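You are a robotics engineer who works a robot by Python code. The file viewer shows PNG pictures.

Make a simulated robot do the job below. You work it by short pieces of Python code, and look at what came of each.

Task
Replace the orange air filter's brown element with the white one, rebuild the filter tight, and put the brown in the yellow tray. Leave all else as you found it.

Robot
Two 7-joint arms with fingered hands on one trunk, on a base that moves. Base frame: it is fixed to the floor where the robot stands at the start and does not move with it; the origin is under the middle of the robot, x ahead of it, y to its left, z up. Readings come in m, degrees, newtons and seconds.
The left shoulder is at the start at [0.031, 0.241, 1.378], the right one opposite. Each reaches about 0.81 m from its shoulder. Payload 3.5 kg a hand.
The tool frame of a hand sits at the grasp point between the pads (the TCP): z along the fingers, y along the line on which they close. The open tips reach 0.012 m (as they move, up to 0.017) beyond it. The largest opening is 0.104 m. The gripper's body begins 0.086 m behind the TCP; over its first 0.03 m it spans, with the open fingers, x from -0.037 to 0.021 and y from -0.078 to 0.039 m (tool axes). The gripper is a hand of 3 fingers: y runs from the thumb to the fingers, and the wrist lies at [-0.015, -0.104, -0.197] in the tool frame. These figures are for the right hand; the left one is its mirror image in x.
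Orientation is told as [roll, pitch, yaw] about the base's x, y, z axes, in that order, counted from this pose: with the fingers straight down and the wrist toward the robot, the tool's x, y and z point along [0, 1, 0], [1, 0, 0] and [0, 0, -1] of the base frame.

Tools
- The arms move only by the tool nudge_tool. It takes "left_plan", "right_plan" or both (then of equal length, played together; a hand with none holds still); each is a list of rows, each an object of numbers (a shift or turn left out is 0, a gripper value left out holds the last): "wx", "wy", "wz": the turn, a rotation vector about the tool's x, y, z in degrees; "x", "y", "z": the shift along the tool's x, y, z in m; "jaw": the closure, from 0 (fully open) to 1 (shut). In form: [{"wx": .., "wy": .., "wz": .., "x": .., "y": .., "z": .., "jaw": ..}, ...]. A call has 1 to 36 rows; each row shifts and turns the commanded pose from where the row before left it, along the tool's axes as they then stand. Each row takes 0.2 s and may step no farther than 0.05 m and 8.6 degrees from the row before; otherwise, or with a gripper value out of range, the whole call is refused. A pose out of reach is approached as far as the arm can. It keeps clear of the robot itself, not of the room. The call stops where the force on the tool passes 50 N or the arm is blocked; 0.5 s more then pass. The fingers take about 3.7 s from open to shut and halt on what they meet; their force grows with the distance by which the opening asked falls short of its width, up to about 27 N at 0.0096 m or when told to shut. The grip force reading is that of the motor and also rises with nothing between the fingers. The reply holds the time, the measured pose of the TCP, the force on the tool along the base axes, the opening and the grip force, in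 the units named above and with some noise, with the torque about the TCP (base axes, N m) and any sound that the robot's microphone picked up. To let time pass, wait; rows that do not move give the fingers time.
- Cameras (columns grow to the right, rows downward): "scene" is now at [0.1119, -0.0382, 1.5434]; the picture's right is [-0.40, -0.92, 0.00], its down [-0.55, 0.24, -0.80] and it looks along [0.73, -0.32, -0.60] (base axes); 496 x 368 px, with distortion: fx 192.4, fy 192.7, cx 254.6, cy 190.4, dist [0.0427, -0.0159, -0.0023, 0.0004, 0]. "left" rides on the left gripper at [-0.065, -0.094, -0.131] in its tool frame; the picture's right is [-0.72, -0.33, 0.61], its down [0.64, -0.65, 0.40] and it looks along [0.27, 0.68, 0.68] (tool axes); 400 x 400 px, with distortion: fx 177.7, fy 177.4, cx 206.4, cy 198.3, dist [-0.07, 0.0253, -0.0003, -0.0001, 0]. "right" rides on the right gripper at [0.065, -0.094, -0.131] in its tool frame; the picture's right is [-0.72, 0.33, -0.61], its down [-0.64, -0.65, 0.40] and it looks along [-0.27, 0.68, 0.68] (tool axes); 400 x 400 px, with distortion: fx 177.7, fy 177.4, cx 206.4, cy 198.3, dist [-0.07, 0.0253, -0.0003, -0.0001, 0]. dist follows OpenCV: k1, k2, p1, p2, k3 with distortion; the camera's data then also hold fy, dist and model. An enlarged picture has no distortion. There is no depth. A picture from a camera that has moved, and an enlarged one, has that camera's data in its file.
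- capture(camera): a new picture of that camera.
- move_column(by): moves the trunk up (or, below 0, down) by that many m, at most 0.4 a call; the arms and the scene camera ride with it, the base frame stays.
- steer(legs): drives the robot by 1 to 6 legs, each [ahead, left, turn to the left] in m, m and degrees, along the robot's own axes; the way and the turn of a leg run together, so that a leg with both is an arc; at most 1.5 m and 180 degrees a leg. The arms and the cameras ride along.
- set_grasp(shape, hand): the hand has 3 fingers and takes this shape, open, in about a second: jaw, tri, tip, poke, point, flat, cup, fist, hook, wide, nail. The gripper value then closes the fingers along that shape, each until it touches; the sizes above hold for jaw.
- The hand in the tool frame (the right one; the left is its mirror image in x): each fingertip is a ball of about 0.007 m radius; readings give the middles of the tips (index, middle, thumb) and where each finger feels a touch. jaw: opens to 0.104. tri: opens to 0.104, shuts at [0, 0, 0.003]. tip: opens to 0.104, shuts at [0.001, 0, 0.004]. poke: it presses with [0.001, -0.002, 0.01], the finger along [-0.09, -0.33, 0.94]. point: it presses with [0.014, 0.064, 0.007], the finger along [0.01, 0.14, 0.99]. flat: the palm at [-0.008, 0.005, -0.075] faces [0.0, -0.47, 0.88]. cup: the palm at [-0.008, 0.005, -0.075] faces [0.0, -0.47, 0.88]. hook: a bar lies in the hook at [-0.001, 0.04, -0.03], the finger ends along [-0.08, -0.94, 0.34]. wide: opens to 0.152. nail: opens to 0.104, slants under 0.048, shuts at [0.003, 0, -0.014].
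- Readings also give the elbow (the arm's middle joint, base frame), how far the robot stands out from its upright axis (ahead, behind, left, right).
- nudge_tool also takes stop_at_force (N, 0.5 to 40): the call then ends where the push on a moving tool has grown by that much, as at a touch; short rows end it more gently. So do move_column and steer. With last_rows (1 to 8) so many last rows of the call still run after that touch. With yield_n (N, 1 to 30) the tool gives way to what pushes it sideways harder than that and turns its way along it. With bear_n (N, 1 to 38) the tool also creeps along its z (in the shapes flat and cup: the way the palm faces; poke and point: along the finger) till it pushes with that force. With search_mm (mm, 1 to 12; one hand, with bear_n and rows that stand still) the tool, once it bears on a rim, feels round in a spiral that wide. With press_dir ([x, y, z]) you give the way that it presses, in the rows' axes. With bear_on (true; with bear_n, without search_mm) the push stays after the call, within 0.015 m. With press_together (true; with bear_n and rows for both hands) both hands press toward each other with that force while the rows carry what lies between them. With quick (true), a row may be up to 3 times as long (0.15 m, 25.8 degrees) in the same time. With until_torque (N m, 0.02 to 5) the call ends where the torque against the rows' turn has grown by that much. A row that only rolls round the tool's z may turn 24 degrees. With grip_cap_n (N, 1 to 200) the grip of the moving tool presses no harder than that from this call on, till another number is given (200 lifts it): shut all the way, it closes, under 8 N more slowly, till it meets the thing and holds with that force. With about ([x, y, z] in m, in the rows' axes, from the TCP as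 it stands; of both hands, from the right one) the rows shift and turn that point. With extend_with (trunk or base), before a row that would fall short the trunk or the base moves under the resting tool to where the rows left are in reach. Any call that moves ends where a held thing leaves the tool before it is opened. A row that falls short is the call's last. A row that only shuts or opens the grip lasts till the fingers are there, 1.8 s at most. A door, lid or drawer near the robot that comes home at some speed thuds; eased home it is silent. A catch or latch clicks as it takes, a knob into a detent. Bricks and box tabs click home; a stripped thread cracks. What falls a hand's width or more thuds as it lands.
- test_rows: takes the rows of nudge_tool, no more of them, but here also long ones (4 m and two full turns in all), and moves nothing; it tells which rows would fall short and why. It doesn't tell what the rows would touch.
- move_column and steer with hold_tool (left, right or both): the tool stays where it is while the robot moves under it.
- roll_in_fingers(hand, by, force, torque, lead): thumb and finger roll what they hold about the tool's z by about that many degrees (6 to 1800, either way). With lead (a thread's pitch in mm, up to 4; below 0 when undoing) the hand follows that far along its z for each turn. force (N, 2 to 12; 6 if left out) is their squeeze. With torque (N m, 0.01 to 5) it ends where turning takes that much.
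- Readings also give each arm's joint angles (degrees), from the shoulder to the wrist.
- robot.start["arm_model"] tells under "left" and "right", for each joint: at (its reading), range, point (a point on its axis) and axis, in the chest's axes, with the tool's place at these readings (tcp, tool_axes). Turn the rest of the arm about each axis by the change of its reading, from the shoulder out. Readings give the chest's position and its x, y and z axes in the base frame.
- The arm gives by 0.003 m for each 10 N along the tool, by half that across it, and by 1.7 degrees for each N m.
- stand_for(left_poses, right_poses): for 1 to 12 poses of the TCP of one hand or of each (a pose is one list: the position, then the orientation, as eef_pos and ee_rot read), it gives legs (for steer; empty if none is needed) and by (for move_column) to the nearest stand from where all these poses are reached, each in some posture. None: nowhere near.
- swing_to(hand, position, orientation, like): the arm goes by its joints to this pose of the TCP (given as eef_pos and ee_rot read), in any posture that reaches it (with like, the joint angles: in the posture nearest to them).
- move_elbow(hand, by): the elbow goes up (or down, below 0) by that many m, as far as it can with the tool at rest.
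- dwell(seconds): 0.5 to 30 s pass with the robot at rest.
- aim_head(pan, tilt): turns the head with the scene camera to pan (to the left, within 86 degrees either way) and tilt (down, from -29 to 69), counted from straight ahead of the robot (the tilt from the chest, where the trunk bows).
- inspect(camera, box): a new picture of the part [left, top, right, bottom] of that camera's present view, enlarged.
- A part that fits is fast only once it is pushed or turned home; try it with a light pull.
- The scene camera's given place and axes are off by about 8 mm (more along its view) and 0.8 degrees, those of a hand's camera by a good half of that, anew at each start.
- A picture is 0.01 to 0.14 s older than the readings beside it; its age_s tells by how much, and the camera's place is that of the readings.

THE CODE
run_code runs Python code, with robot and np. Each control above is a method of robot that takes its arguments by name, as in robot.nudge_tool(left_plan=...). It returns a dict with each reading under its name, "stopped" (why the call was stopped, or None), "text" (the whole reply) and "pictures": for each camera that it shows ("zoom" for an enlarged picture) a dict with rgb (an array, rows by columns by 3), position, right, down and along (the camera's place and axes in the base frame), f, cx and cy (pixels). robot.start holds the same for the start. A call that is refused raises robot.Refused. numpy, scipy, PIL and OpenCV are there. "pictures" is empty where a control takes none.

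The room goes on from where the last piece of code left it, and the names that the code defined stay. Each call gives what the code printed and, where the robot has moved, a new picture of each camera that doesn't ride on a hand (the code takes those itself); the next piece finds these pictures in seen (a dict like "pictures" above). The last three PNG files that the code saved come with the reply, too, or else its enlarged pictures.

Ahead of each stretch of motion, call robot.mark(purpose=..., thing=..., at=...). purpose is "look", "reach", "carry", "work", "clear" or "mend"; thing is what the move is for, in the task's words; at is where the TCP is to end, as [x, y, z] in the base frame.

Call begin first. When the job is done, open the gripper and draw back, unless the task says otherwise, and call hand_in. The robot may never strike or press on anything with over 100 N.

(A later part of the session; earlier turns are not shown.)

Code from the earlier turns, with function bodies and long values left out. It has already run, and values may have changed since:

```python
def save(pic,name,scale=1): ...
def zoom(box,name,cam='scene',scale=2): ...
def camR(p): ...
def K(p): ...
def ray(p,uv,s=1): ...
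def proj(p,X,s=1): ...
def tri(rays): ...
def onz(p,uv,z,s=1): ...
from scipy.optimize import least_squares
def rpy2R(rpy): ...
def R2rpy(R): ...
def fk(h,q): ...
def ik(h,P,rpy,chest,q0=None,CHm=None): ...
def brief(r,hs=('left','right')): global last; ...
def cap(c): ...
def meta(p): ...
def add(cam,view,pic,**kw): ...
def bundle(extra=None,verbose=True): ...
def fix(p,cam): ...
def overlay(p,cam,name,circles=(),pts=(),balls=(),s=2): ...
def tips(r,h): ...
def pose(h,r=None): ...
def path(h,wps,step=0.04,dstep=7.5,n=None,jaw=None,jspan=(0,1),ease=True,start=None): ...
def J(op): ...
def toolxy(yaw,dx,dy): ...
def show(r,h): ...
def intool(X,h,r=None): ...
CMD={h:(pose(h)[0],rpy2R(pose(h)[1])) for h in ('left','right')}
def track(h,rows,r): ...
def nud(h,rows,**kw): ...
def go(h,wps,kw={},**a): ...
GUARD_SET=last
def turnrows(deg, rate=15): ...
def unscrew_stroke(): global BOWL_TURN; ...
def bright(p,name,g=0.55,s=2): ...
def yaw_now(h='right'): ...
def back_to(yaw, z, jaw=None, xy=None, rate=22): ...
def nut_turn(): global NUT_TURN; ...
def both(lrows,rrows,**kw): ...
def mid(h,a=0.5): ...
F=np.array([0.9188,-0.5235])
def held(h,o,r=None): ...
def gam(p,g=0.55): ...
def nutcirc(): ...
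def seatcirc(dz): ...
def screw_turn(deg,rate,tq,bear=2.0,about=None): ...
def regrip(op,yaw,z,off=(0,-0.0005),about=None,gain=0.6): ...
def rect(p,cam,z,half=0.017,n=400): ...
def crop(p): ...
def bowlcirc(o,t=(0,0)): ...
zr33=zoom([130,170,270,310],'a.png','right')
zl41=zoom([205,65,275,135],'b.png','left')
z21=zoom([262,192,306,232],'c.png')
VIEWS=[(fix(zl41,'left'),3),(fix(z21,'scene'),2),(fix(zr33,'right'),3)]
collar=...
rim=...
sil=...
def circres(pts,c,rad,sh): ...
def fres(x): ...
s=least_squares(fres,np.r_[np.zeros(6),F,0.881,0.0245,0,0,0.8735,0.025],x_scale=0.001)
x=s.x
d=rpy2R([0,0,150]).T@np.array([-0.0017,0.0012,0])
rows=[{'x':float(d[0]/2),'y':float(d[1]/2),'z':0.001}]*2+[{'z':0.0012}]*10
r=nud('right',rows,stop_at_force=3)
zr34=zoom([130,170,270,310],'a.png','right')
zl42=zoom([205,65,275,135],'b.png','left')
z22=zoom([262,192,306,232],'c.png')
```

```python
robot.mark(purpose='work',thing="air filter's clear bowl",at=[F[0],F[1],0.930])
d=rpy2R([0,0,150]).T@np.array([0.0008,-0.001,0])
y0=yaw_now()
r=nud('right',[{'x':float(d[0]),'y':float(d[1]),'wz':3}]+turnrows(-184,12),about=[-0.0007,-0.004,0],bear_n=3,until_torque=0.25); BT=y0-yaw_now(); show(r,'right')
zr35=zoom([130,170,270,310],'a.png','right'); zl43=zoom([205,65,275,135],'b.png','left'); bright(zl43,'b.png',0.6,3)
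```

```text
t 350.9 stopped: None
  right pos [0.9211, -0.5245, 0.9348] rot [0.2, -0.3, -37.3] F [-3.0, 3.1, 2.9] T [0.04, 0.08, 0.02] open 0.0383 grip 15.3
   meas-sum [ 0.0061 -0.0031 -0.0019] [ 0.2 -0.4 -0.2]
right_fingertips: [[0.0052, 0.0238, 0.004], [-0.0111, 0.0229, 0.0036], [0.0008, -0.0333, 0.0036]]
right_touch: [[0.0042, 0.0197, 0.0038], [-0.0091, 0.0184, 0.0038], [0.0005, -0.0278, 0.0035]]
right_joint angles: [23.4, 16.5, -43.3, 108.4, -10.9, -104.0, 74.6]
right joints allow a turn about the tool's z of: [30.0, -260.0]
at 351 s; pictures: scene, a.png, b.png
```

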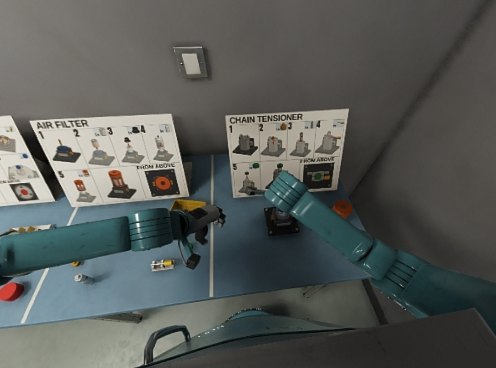

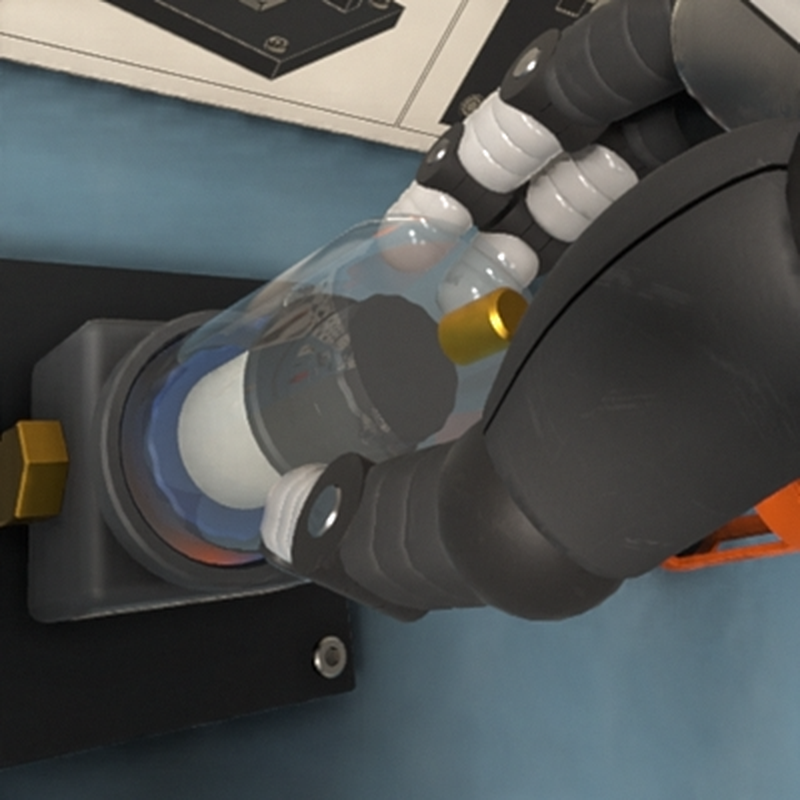

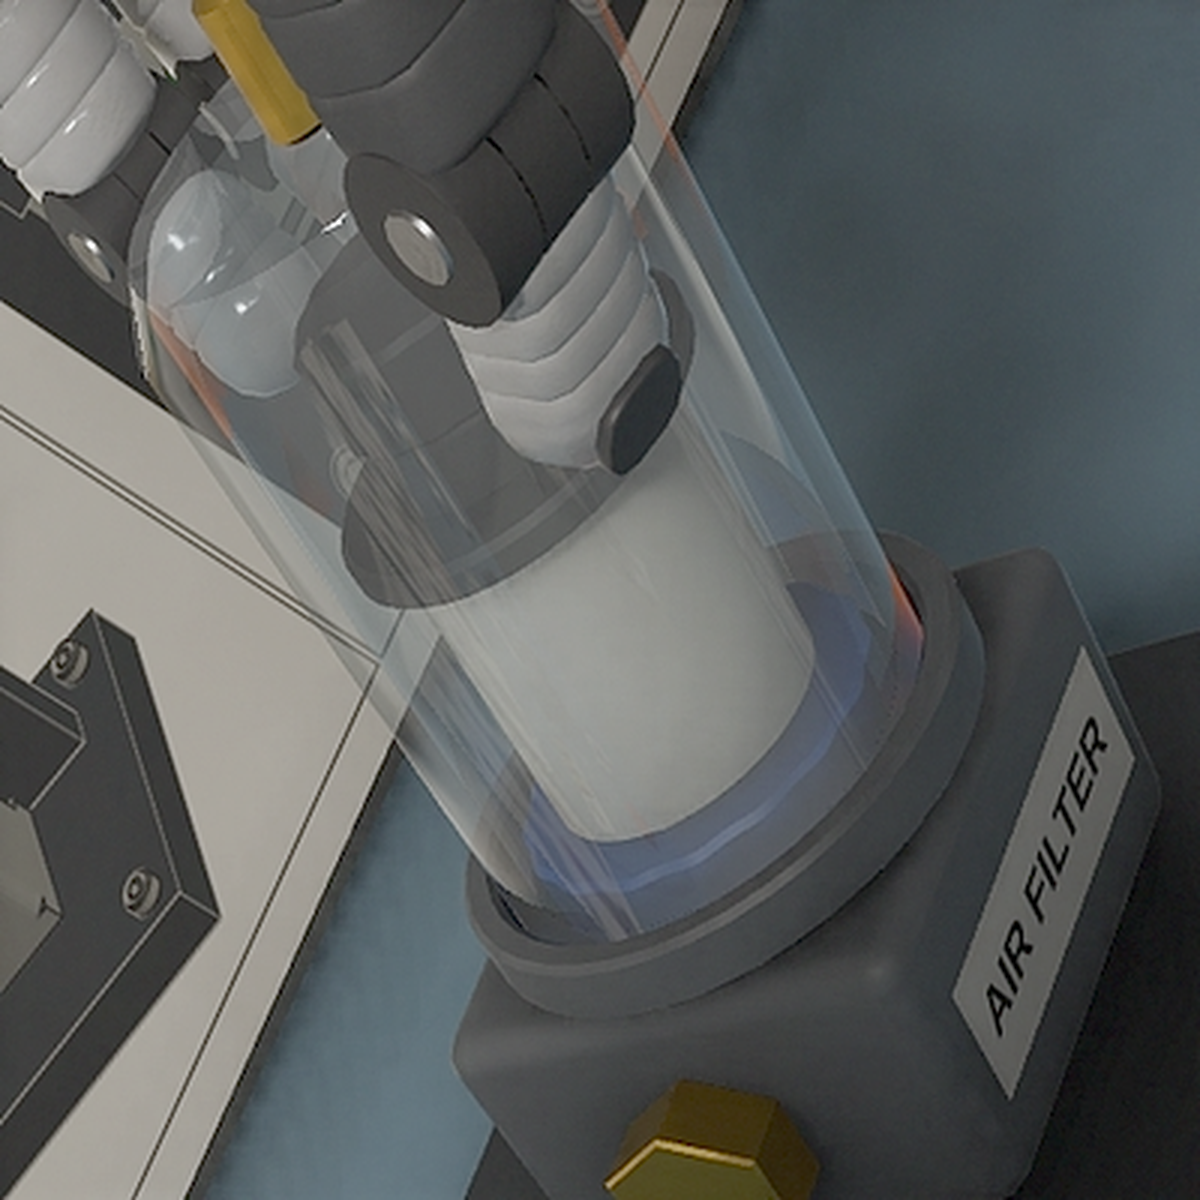

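```python
AB=[-0.001,0,0]
def bowl_regrip(yaw,z,cap=None):
    nud('right',[{'jaw':J(0.063)}])
    rows=back_to(yaw,z); d=intool([*F,z],'right')-AB
    if np.abs(d[:2]).max()>0.0013: rows[0]['x']=float(d[0]*0.8); rows[0]['y']=float(d[1]*0.8)
    nud('right',rows,about=AB); print('  err',intool([*F,z],'right')-AB)
    r=nud('right',[{'jaw':1.0}],**({} if cap is None else dict(grip_cap_n=cap))); print(r['right_fingertips']); return r
for i in range(4):
    r=bowl_regrip(150,0.9355-BT/360*0.002)
    if r['right_grip_force']<2: print('weak grip'); break
    r,d=screw_turn(188,16,0.25,bear=2.5,about=AB); BT+=d; print('BT',BT)
    if r['stopped'] or r['right_ft_torque'][2]>0.12: break
show(r,'right')
zr36=zoom([130,170,270,310],'a.png','right'); zl44=zoom([205,65,275,135],'b.png','left')
overlay(gam(zl44,0.6),'left','b.png',[([*F,0.9597],0.004),([*F,0.9455],0.004),([*F,0.8745],0.029)],s=3)
```

```text
t 352.6 stopped: None
  right pos [0.9212, -0.5247, 0.9348] rot [0.2, -0.3, -37.4] F [0.0, -0.5, -0.5] T [0.02, 0.01, 0.01] open 0.0626 grip 0.1
   meas-sum [ 0.0062 -0.0033 -0.0019] [ 0.2 -0.4 -0.3]
t 355.2 stopped: None
  right pos [0.9204, -0.525, 0.9329] rot [0.0, -0.3, 150.6] F [0.2, -0.7, 0.6] T [-0.02, 0.0, 0.01] open 0.0625 grip 0.0
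   meas-sum [ 0.0068 -0.0052 -0.0035] [ 0.  -0.2  0.3]
  err [ 0.0005  0.0021 -0.0015]
t 357.2 stopped: None
  right pos [0.92, -0.5252, 0.9325] rot [0.1, -0.1, 150.4] F [0.5, -0.6, -0.2] T [-0.02, 0.02, -0.04] open 0.0426 grip 14.9
   meas-sum [ 0.0064 -0.0054 -0.0039] [ 0.1 -0.   0.1]
[[0.0074, 0.0302, 0.0043], [-0.0113, 0.0307, 0.0044], [0.0011, -0.0274, 0.0029]]
t 360.2 stopped: None
  right pos [0.9208, -0.5208, 0.9315] rot [0.6, 0.5, -37.4] F [-4.4, 2.4, 3.1] T [-0.02, 0.02, 0.01] open 0.0419 grip 15.2
   meas-sum [ 0.0072 -0.001  -0.0049] [0.6 0.4 0.3]
turned 187.8 dz -0.0010000000000000009
BT 375.0
t 362.0 stopped: None
  right pos [0.9193, -0.5216, 0.9306] rot [0.6, 0.5, -37.5] F [0.9, 0.0, 1.2] T [0.0, 0.01, -0.02] open 0.0613 grip 0.1
   meas-sum [ 0.0057 -0.0018 -0.0058] [0.6 0.4 0.2]
t 364.7 stopped: None
  right pos [0.9203, -0.5256, 0.9331] rot [-0.2, -0.1, 150.0] F [0.2, 0.2, 0.0] T [0.0, -0.03, 0.0] open 0.0614 grip 0.0
   meas-sum [ 0.0067 -0.0058 -0.0061] [-0.2 -0.   0.2]
  err [-0.0001  0.0023 -0.0003]
t 366.5 stopped: None
  right pos [0.9205, -0.5259, 0.9318] rot [-0.1, -0.1, 150.0] F [0.1, 0.2, 0.2] T [0.0, 0.0, -0.02] open 0.042 grip 14.8
   meas-sum [ 0.0069 -0.0061 -0.0074] [-0.1 -0.   0.2]
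[[0.0055, 0.0298, 0.0038], [-0.0105, 0.0289, 0.0038], [0.0001, -0.027, 0.0031]]
t 369.5 stopped: None
  right pos [0.92, -0.5233, 0.9312] rot [0.6, 0.1, -38.1] F [-6.2, 3.0, 2.2] T [0.06, 0.04, 0.05] open 0.0411 grip 14.5
   meas-sum [ 0.0064 -0.0035 -0.008 ] [0.6 0.  0.1]
turned 188.1 dz -0.0005999999999999339
BT 563.1
t 371.2 stopped: None
  right pos [0.9216, -0.5219, 0.9302] rot [0.6, 0.1, -38.2] F [-0.1, -0.9, -0.2] T [0.0, 0.0, 0.0] open 0.0637 grip 0.0
   meas-sum [ 0.008  -0.0021 -0.009 ] [0.6 0.  0. ]
t 374.1 stopped: None
  right pos [0.9191, -0.5267, 0.9323] rot [-0.1, 0.2, 150.2] F [0.0, 1.0, 0.6] T [-0.02, -0.01, -0.02] open 0.0638 grip 0.1
   meas-sum [ 0.0073 -0.0062 -0.0091] [-0.1  0.3  0.2]
  err [-0.0016  0.0019 -0.0001]
t 376.1 stopped: None
  right pos [0.9175, -0.5265, 0.9319] rot [-0.1, 0.2, 150.3] F [-1.3, -0.2, -0.5] T [0.0, 0.06, 0.02] open 0.0409 grip 14.8
   meas-sum [ 0.0057 -0.006  -0.0095] [-0.1  0.3  0.3]
[[0.0057, 0.028, 0.0042], [-0.0107, 0.0292, 0.0039], [0.0004, -0.0278, 0.0027]]
t 379.1 stopped: None
  right pos [0.9196, -0.5212, 0.9302] rot [0.5, 0.1, -37.9] F [0.0, 5.1, 2.4] T [0.06, 0.07, 0.06] open 0.0412 grip 14.8
   meas-sum [ 0.0078 -0.0007 -0.0112] [0.5 0.  0.1]
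turned 188.20000000000002 dz -0.0016999999999999238
BT 751.3000000000001
t 380.8 stopped: None
  right pos [0.9208, -0.5227, 0.9301] rot [0.5, 0.1, -37.9] F [-0.1, -0.2, 0.3] T [0.03, 0.02, 0.0] open 0.0634 grip 0.0
   meas-sum [ 0.009  -0.0022 -0.0113] [0.5 0.  0.1]
t 383.5 stopped: None
  right pos [0.9177, -0.5265, 0.9319] rot [0.0, 0.0, 149.8] F [-0.2, 0.3, 0.1] T [0.02, -0.03, 0.02] open 0.0639 grip 0.1
   meas-sum [ 0.0059 -0.006  -0.0107] [ 0.   0.1 -0.1]
  err [-0.0021  0.0006  0.0006]
t 385.2 stopped: None
  right pos [0.9173, -0.526, 0.932] rot [0.0, -0.1, 149.9] F [-1.4, 0.2, 0.4] T [0.0, 0.09, -0.03] open 0.041 grip 14.8
   meas-sum [ 0.0055 -0.0055 -0.0106] [ 0. -0.  0.]
[[0.0064, 0.0279, 0.0037], [-0.0115, 0.0293, 0.0036], [0.0008, -0.0284, 0.0028]]
t 388.3 stopped: None
  right pos [0.9208, -0.5219, 0.9292] rot [0.5, -0.1, -38.5] F [0.3, 5.7, 3.0] T [0.05, 0.02, 0.0] open 0.0402 grip 15.9
   meas-sum [ 0.009  -0.0014 -0.0134] [ 0.5 -0.2 -0.4]
turned 188.4 dz -0.0028000000000000247
BT 939.7
right_fingertips: [[0.0065, 0.0262, 0.0039], [-0.0097, 0.0289, 0.0042], [0.0012, -0.0297, 0.0036]]
right_touch: [[0.004, 0.0216, 0.004], [-0.0103, 0.0238, 0.0045], [0.0, -0.0245, 0.0036]]
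right_joint angles: [21.4, 14.0, -41.3, 107.8, -14.0, -103.6, 73.4]
right joints allow a turn about the tool's z of: [30.0, -260.0]
at 388 s; pictures: scene, a.png, b.png
```

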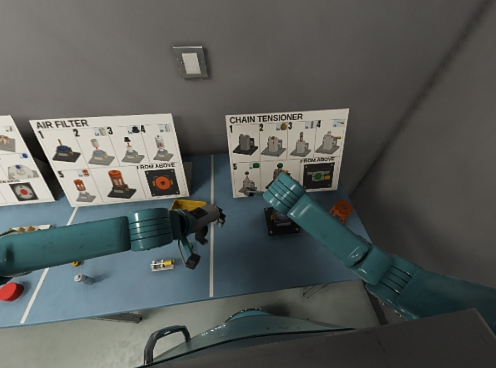

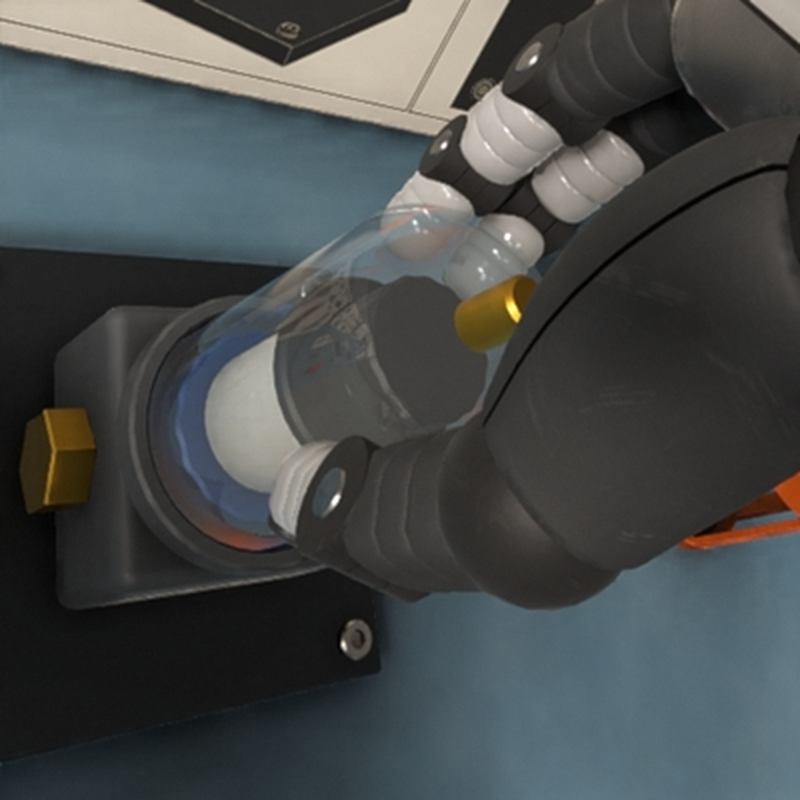

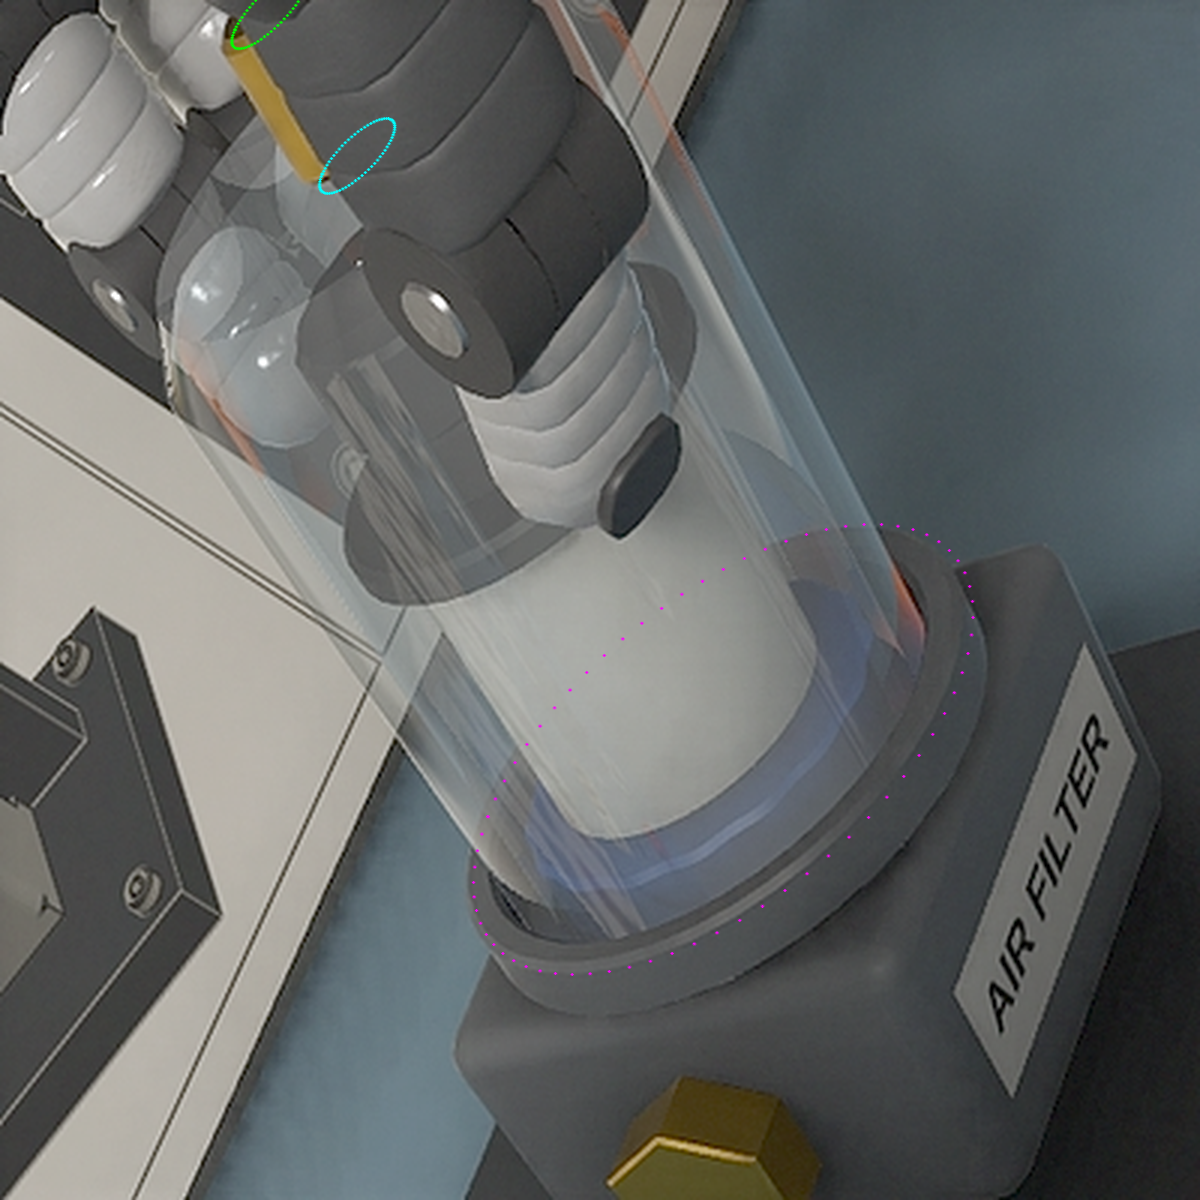

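```python
nud('right',[{'jaw':J(0.063)}])
rows=back_to(150,0.9295); d=rpy2R(pose('right')[1]).T@np.array([-0.0002,0.001,0]); rows[0]['x']=float(d[0]); rows[0]['y']=float(d[1])
nud('right',rows,about=AB); print('  err',intool([*F,0.9295],'right')-AB)
r=nud('right',[{'jaw':1.0}],grip_cap_n=22); print(r['right_fingertips'])
y0=yaw_now()
r=nud('right',[{'wz':7}]+[{'wz':14}]*6+[{'wz':9}]*2+[{'wz':5}]*16,about=AB,bear_n=2.5,until_torque=0.35); BT+=y0-yaw_now(); print(BT); show(r,'right')
zr37=zoom([130,170,270,310],'a.png','right'); zl45=zoom([205,65,275,135],'b.png','left')
overlay(gam(zl45,0.6),'left','b.png',[([*F,0.9597],0.004),([*F,0.9455],0.004),([*F,0.8745],0.029)],s=3)
```

```text
t 390.5 stopped: None
  right pos [0.921, -0.5217, 0.9295] rot [0.7, -0.1, -38.6] F [-0.6, -0.6, 0.0] T [0.01, 0.02, 0.01] open 0.0623 grip 0.0
   meas-sum [ 0.0092 -0.0012 -0.0131] [ 0.7 -0.2 -0.5]
t 393.3 stopped: None
  right pos [0.9172, -0.5233, 0.9281] rot [0.1, -0.1, 150.7] F [-0.3, 1.1, 0.4] T [-0.01, 0.02, 0.05] open 0.0625 grip 0.0
   meas-sum [ 0.0056 -0.0038 -0.0145] [ 0.1 -0.   0.2]
  err [ 0.0004 -0.0015 -0.0014]
t 395.1 stopped: None
  right pos [0.9171, -0.5236, 0.9278] rot [0.2, 0.0, 150.6] F [-1.0, 0.6, 0.6] T [0.0, 0.01, 0.04] open 0.0395 grip 22.0
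   meas-sum [ 0.0055 -0.0041 -0.0148] [0.2 0.1 0.1]
[[0.0068, 0.0282, 0.0036], [-0.0113, 0.027, 0.0038], [0.0005, -0.028, 0.0027]]
t 399.9 stopped: stopped in row 18 (right hand): the torque grew by the amount asked; the commanded pose is now the measured one
  right pos [0.9195, -0.5197, 0.9275] rot [0.6, -0.4, 0.2] F [-0.5, 3.1, 0.1] T [0.03, 0.1, 0.41] open 0.0377 grip 21.6
   meas-sum [0. 0. 0.] [0. 0. 0.]
1090.1000000000001
right_fingertips: [[0.0067, 0.0259, 0.0035], [-0.0113, 0.027, 0.0038], [-0.0009, -0.0295, 0.0032]]
right_touch: [[0.0059, 0.0223, 0.0047], [-0.0103, 0.0219, 0.0036], [-0.0017, -0.0246, 0.0024]]
right_joint angles: [20.1, 29.3, -41.6, 114.8, 7.1, -79.5, 47.6]
right joints allow a turn about the tool's z of: [70.0, -220.0]
stopped in row 18 (right hand): the torque grew by the amount asked; the commanded pose is now the measured one
at 400 s; pictures: scene, a.png, b.png
```

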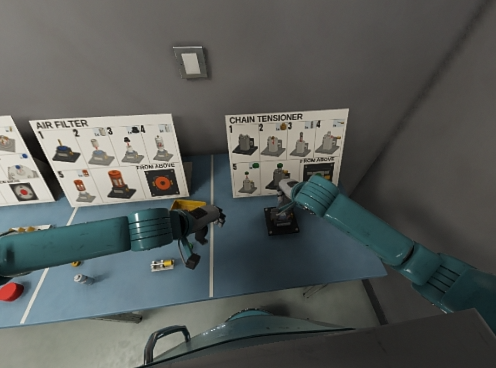

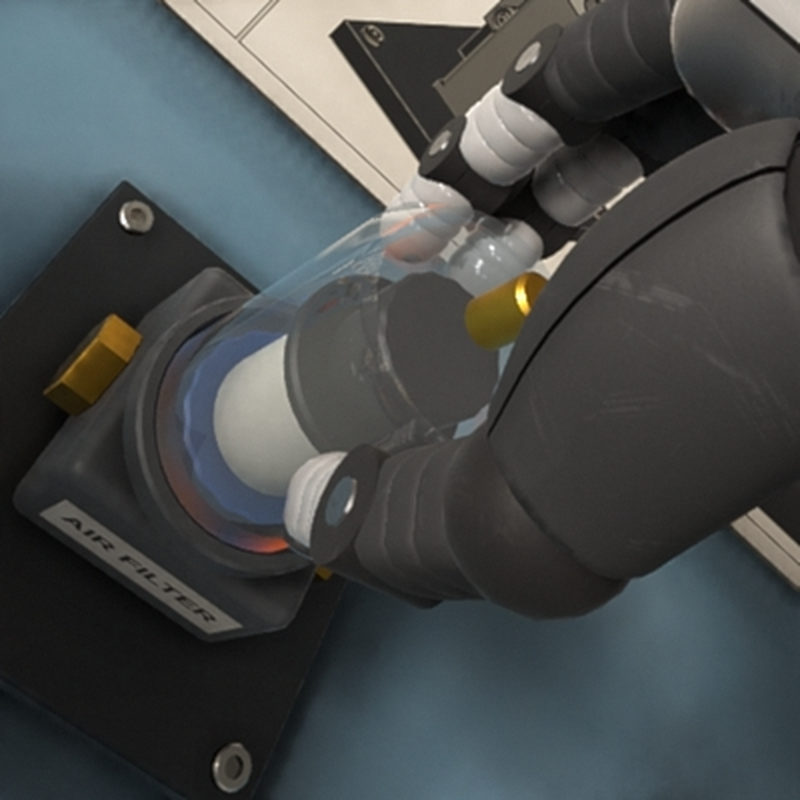

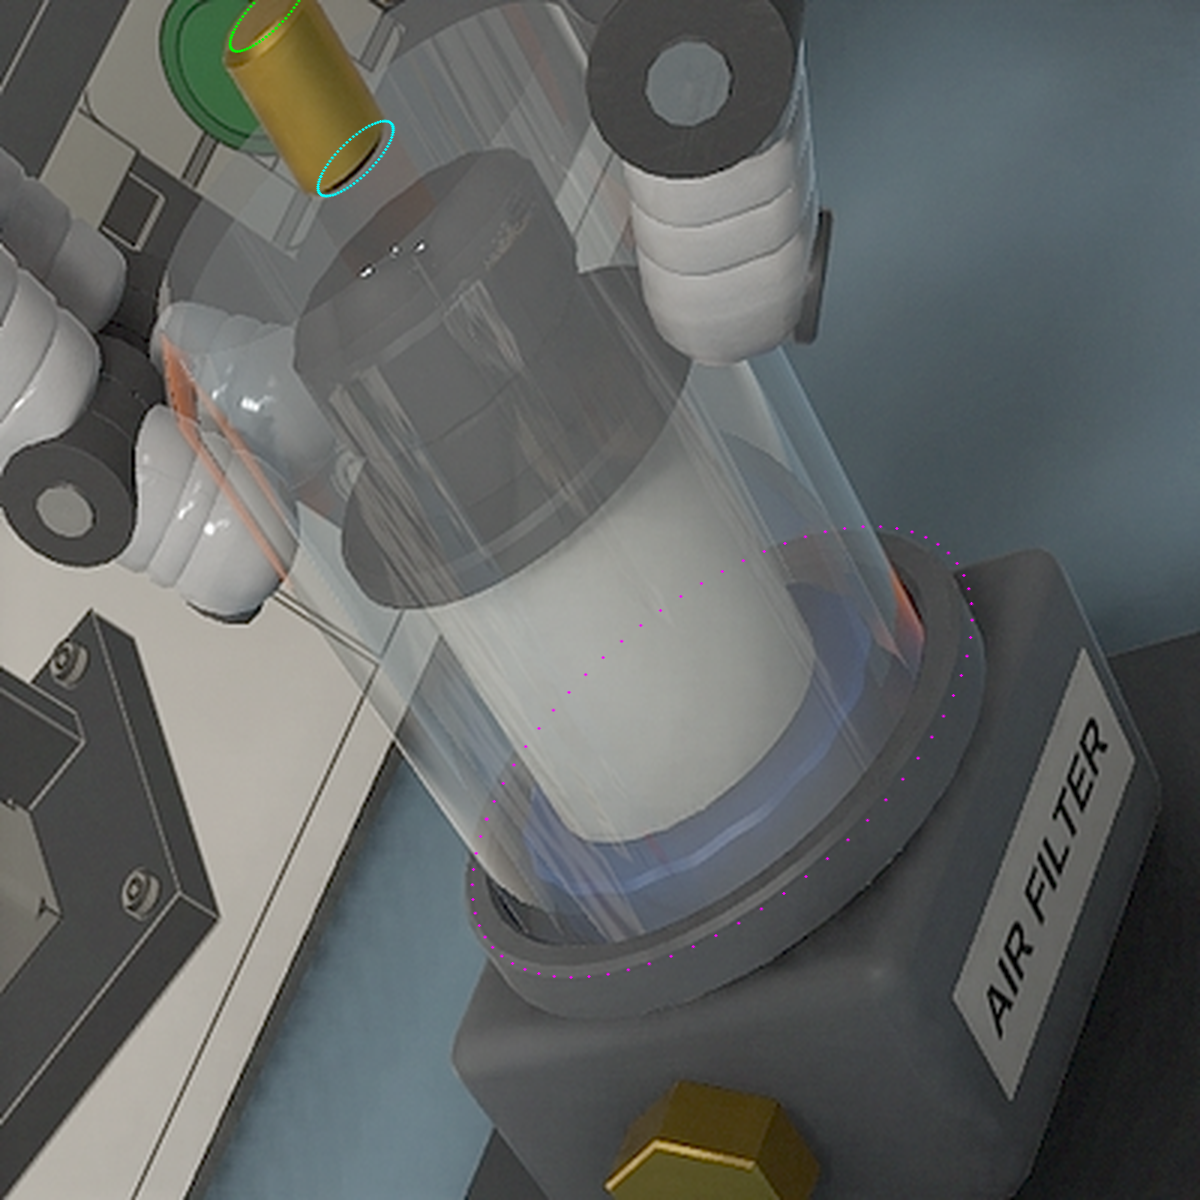

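```python
y0=yaw_now()
r=nud('right',[{'wz':1.5}]*10+[{'x':0.0}]*2,about=AB,until_torque=0.2); BT+=y0-yaw_now(); print(BT); show(r,'right')
z23=zoom([312,186,372,232],'a.png'); zl46=zoom([245,0,325,80],'b.png','left')
G=held('right',[-0.0015,-0.001,0],GUARD_SET)[:2]; print(G)
overlay(z23,'scene','a.png',[([*G,0.8925],0.028),([*G,0.8925],0.008)]); overlay(zl46,'left','b.png',[([*G,0.8925],0.028),([*G,0.8925],0.008),([*G,0.819],0.029)])
```

```text
t 401.4 stopped: stopped in row 4 (right hand): the torque grew by the amount asked; the commanded pose is now the measured one
  right pos [0.9198, -0.5193, 0.9262] rot [0.9, -0.6, -3.4] F [0.3, -0.4, -0.9] T [-0.04, 0.04, 0.54] open 0.038 grip 22.2
   meas-sum [0. 0. 0.] [-0.  0.  0.]
1093.7
right_fingertips: [[0.0068, 0.0259, 0.0037], [-0.0113, 0.027, 0.0038], [-0.0009, -0.0296, 0.0029]]
right_touch: [[0.0048, 0.0229, 0.0026], [-0.0094, 0.0231, 0.0046], [-0.002, -0.0235, 0.003]]
right_joint angles: [19.6, 27.6, -41.3, 114.7, 4.5, -81.7, 50.2]
right joints allow a turn about the tool's z of: [70.0, -230.0]
stopped in row 4 (right hand): the torque grew by the amount asked; the commanded pose is now the measured one
[ 0.9012 -0.7263]
at 401 s; pictures: scene, a.png, b.png
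```

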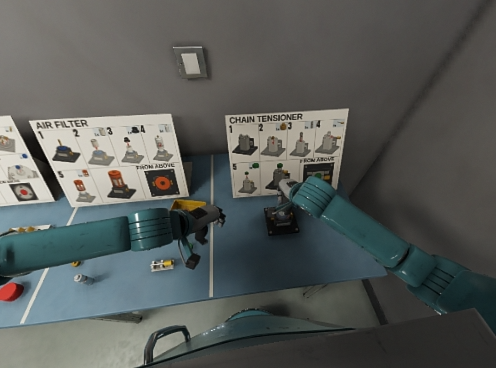

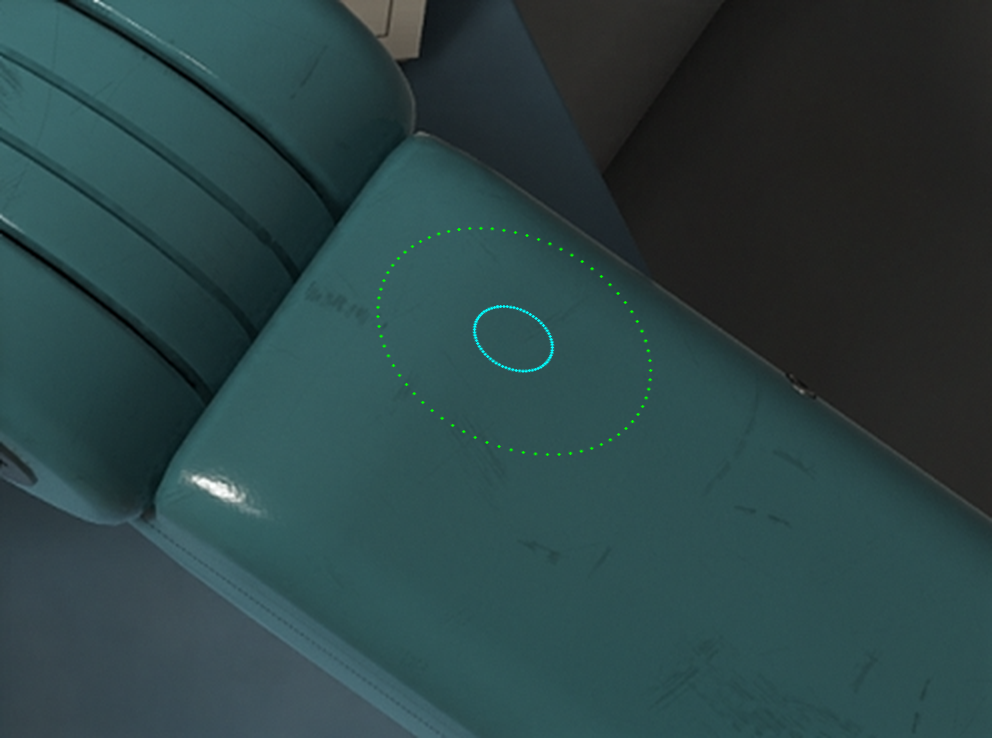

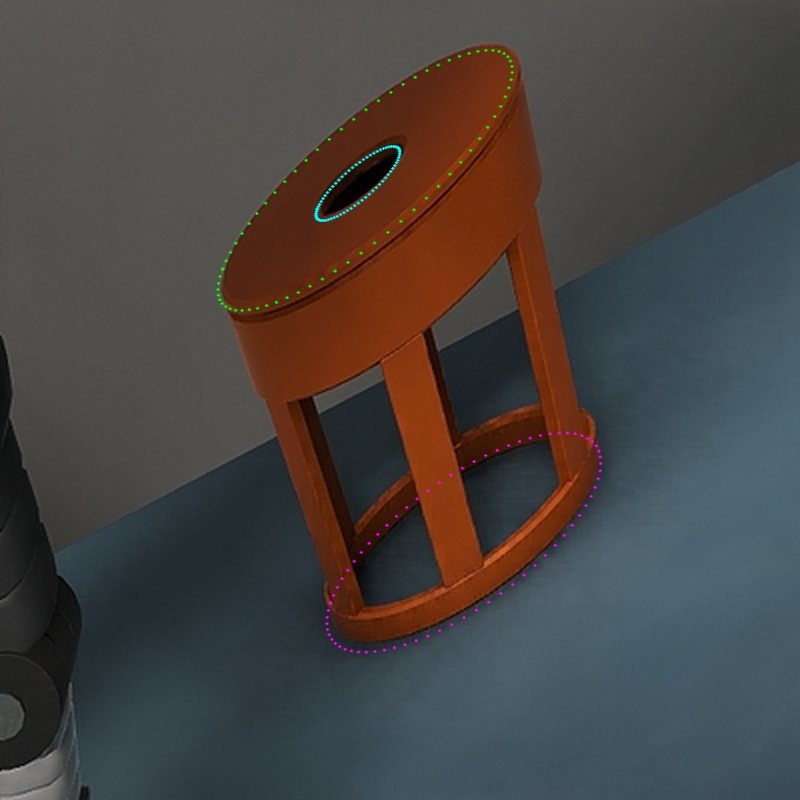

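```python
robot.mark(purpose='clear',thing="air filter's clear bowl",at=[0.919,-0.525,0.975])
r=nud('right',[{'jaw':J(0.078)}])
CMD['right']=(pose('right')[0],rpy2R(pose('right')[1]))
PG=G+toolxy(-10,0.0012,0)
robot.mark(purpose='reach',thing="air filter's orange guard",at=[PG[0],PG[1],0.885])
r=go('right',[[0.9193,-0.5225,0.968,-4],[0.912,-0.61,0.975,-7],[PG[0],PG[1],0.922,-10]])
zr38=zoom([110,170,270,330],'a.png','right'); overlay(zr38,'right','a.png',[([*G,0.8925],0.028),([*G,0.8925],0.008),([*G,0.82],0.028)])
z24=zoom([252,188,312,240],'b.png')
```

```text
t 402.9 stopped: None
  right pos [0.9197, -0.5195, 0.9262] rot [0.9, -0.6, -4.2] F [-0.4, -0.7, 0.2] T [0.0, -0.01, -0.01] open 0.0784 grip 0.0
   meas-sum [-0.0001 -0.0002  0.    ] [-0.   0.  -0.8]
t 405.2 stopped: None
  right pos [0.8986, -0.7253, 0.9231] rot [0.2, -0.2, -10.0] F [-0.4, 0.1, -0.2] T [0.03, 0.0, -0.03] open 0.0778 grip 0.0
   meas-sum [-0.0028 -0.0002  0.0011] [ 0.2 -0.2 -0. ]
at 405 s; pictures: scene, a.png, b.png
```

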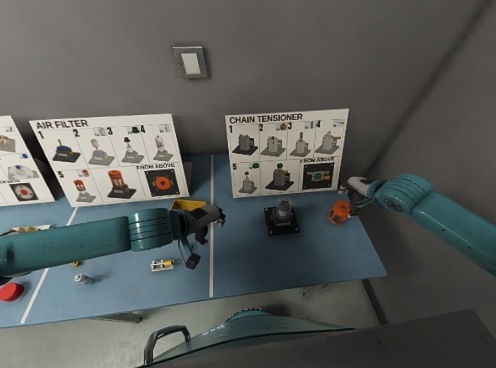

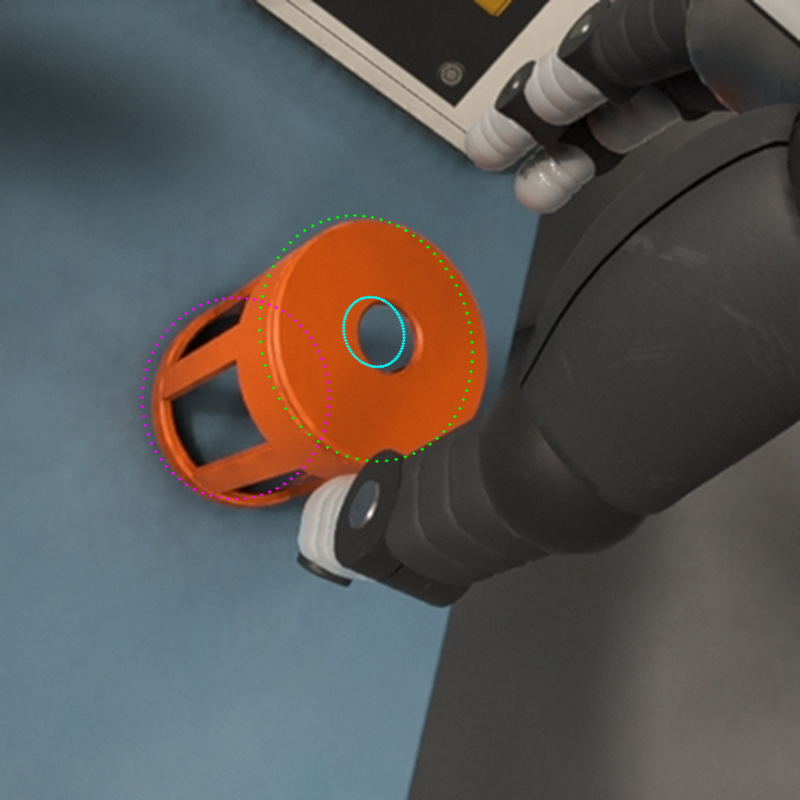

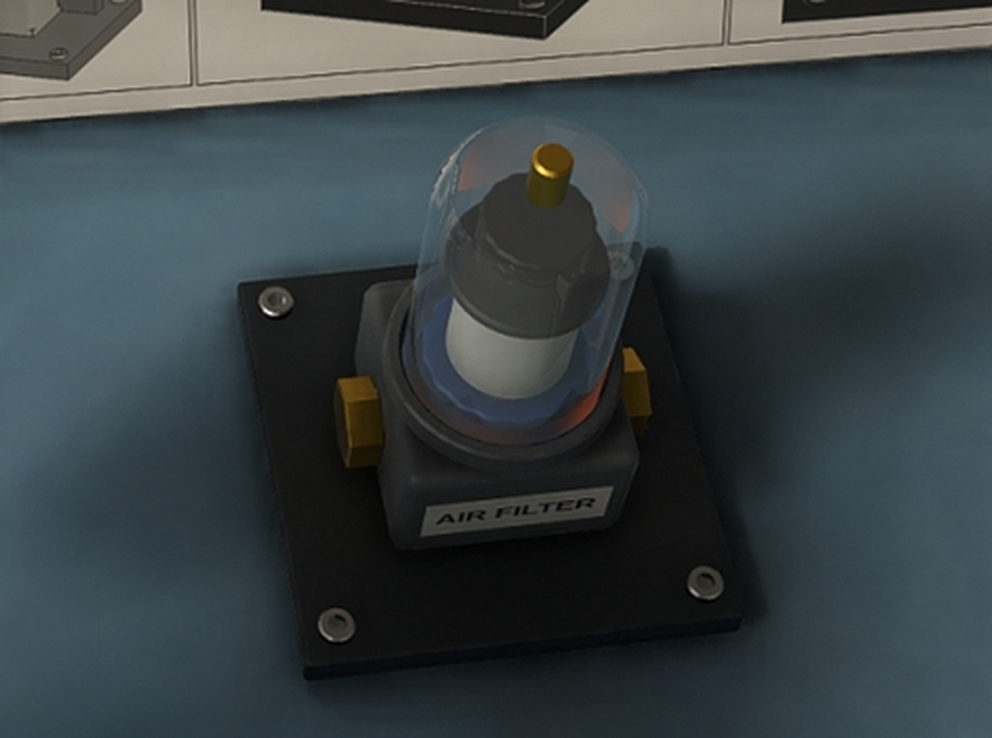

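```python
print(onz(fix(zr38,'right'),(390,337),0.894,2), tri([ray(fix(zr38,'right'),(390,337),2),ray(fix(zl46,'left'),(362,180),2)]))
G2=np.array([0.9008,-0.7280]); PG=G2+toolxy(-10,0.0015,0)
r=go('right',[[PG[0],PG[1],0.8860,-10]],step=0.02,start=mid('right'))
r=nud('right',[{'jaw':1.0},{'x':0.0}],grip_cap_n=14); show(r,'right'); GRIP_G2=r
zr39=zoom([100,170,260,330],'c.png','right')
if r['right_opening']>0.04 and r['right_grip_force']>8:
    ft=np.array(r['right_fingertips']); GO=np.array([-0.0015,((ft[0,1]+ft[1,1])/2+0.001+ft[2,1])/2]); print(GO)
    PF=F-toolxy(-25,*GO)
    robot.mark(purpose='carry',thing="air filter's orange guard",at=[PF[0],PF[1],0.941])
    r=go('right',[[PG[0],PG[1]+0.004,0.94,-11],[0.912,-0.62,1.033,-19],[PF[0],PF[1],1.037,-25]],start=mid('right'))
    zr40=zoom([100,170,260,330],'a.png','right'); zl47=zoom([168,22,268,122],'b.png','left')
```

```text
[ 0.9009 -0.7299  0.894 ] (array([ 0.9023, -0.7316,  0.8905]), [0.0003, 0.0003])
t 406.4 stopped: None
  right pos [0.9011, -0.7274, 0.8867] rot [-0.4, 0.1, -10.2] F [0.6, 0.9, 0.4] T [0.02, 0.02, 0.0] open 0.0778 grip 0.0
   meas-sum [-0.0013 -0.0009  0.0013] [-0.3  0.  -0.2]
t 408.5 stopped: None
  right pos [0.901, -0.7272, 0.8868] rot [-0.3, 0.1, -10.3] F [-0.2, 0.3, -0.3] T [0.0, 0.0, 0.02] open 0.0478 grip 14.0
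   meas-sum [-0.0014 -0.0007  0.0014] [-0.2  0.  -0.3]
right_mean force: [0.02, -0.13, 0.11]
right_fingertips: [[0.0059, 0.0321, 0.0031], [-0.0111, 0.0307, 0.0036], [0.0004, -0.0328, 0.0029]]
right_touch: [[0.0056, 0.027, 0.0037], [-0.0098, 0.0264, 0.0035], [-0.0001, -0.0274, 0.0028]]
right_joint angles: [1.2, 50.0, -20.0, 108.4, 20.0, -57.5, 44.8]
right joints allow a turn about the tool's z of: [200.0, -200.0]
[-0.0015 -0.0002]
t 411.0 stopped: None
  right pos [0.9195, -0.5231, 1.0372] rot [0.2, -0.2, -25.0] F [0.0, 0.0, -1.4] T [-0.01, -0.04, 0.02] open 0.0481 grip 13.8
   meas-sum [-0.0002 -0.001   0.0005] [ 0.1 -0.2 -0.1]
at 411 s; pictures: scene, c.png, a.png, b.png
```

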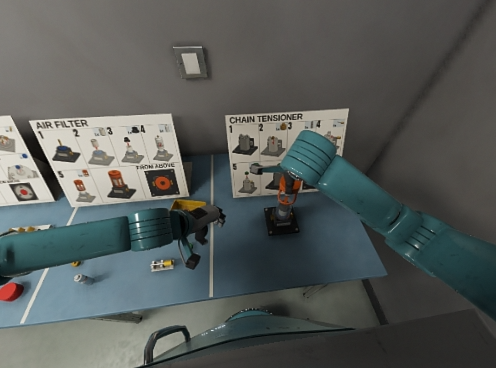

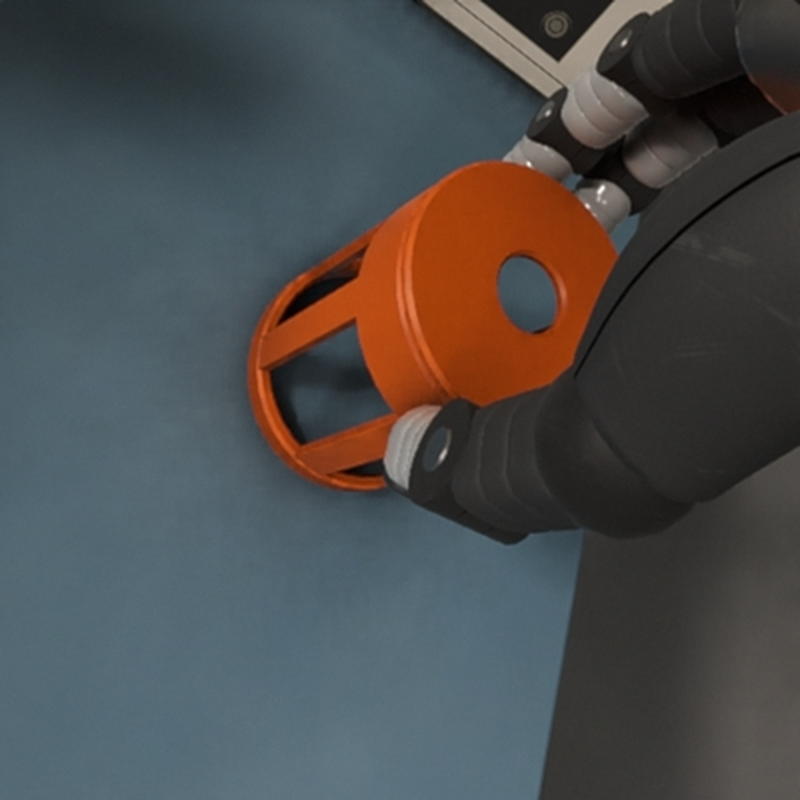

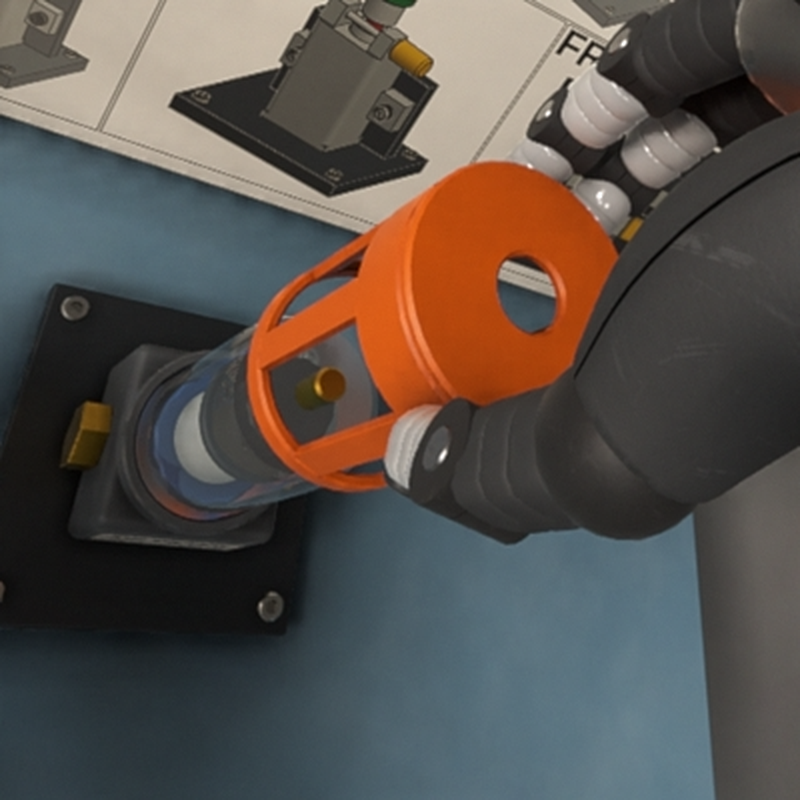

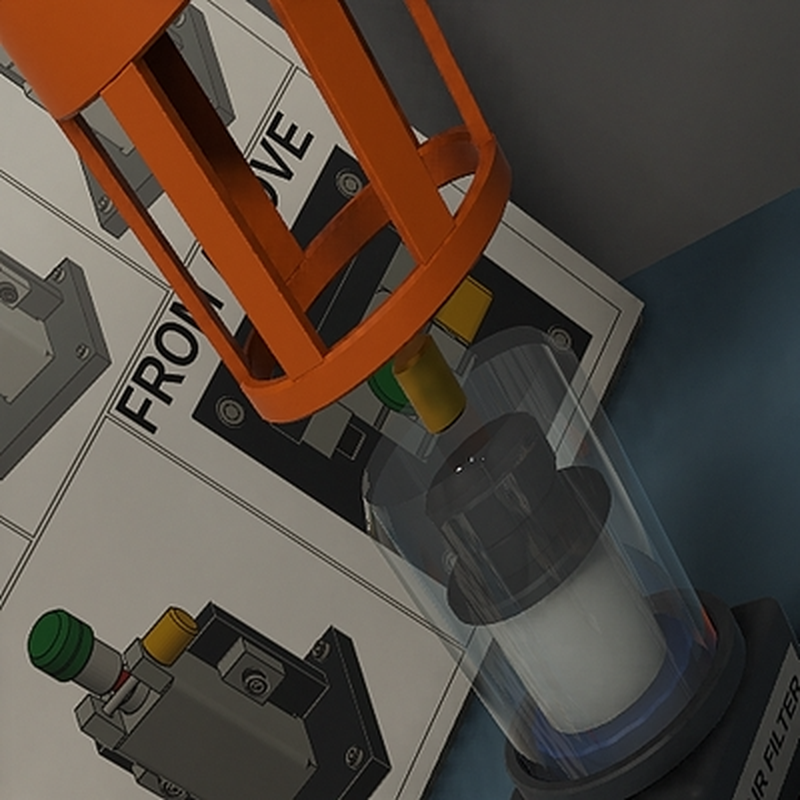

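```python
z25=zoom([256,176,316,228],'c.png')
zb_=pose('right')[0][2]-0.0665
cs=[([*F,zb_],0.0285),([*F,zb_+0.006],0.0285),([*F,0.9597],0.004),([*F,0.8745],0.029)]
overlay(gam(zr40,0.7),'right','a.png',cs); overlay(gam(zl47,0.7),'left','b.png',cs); overlay(gam(z25,0.7),'scene','c.png',cs)
```

```text
at 411 s; pictures: a.png, b.png, c.png
```

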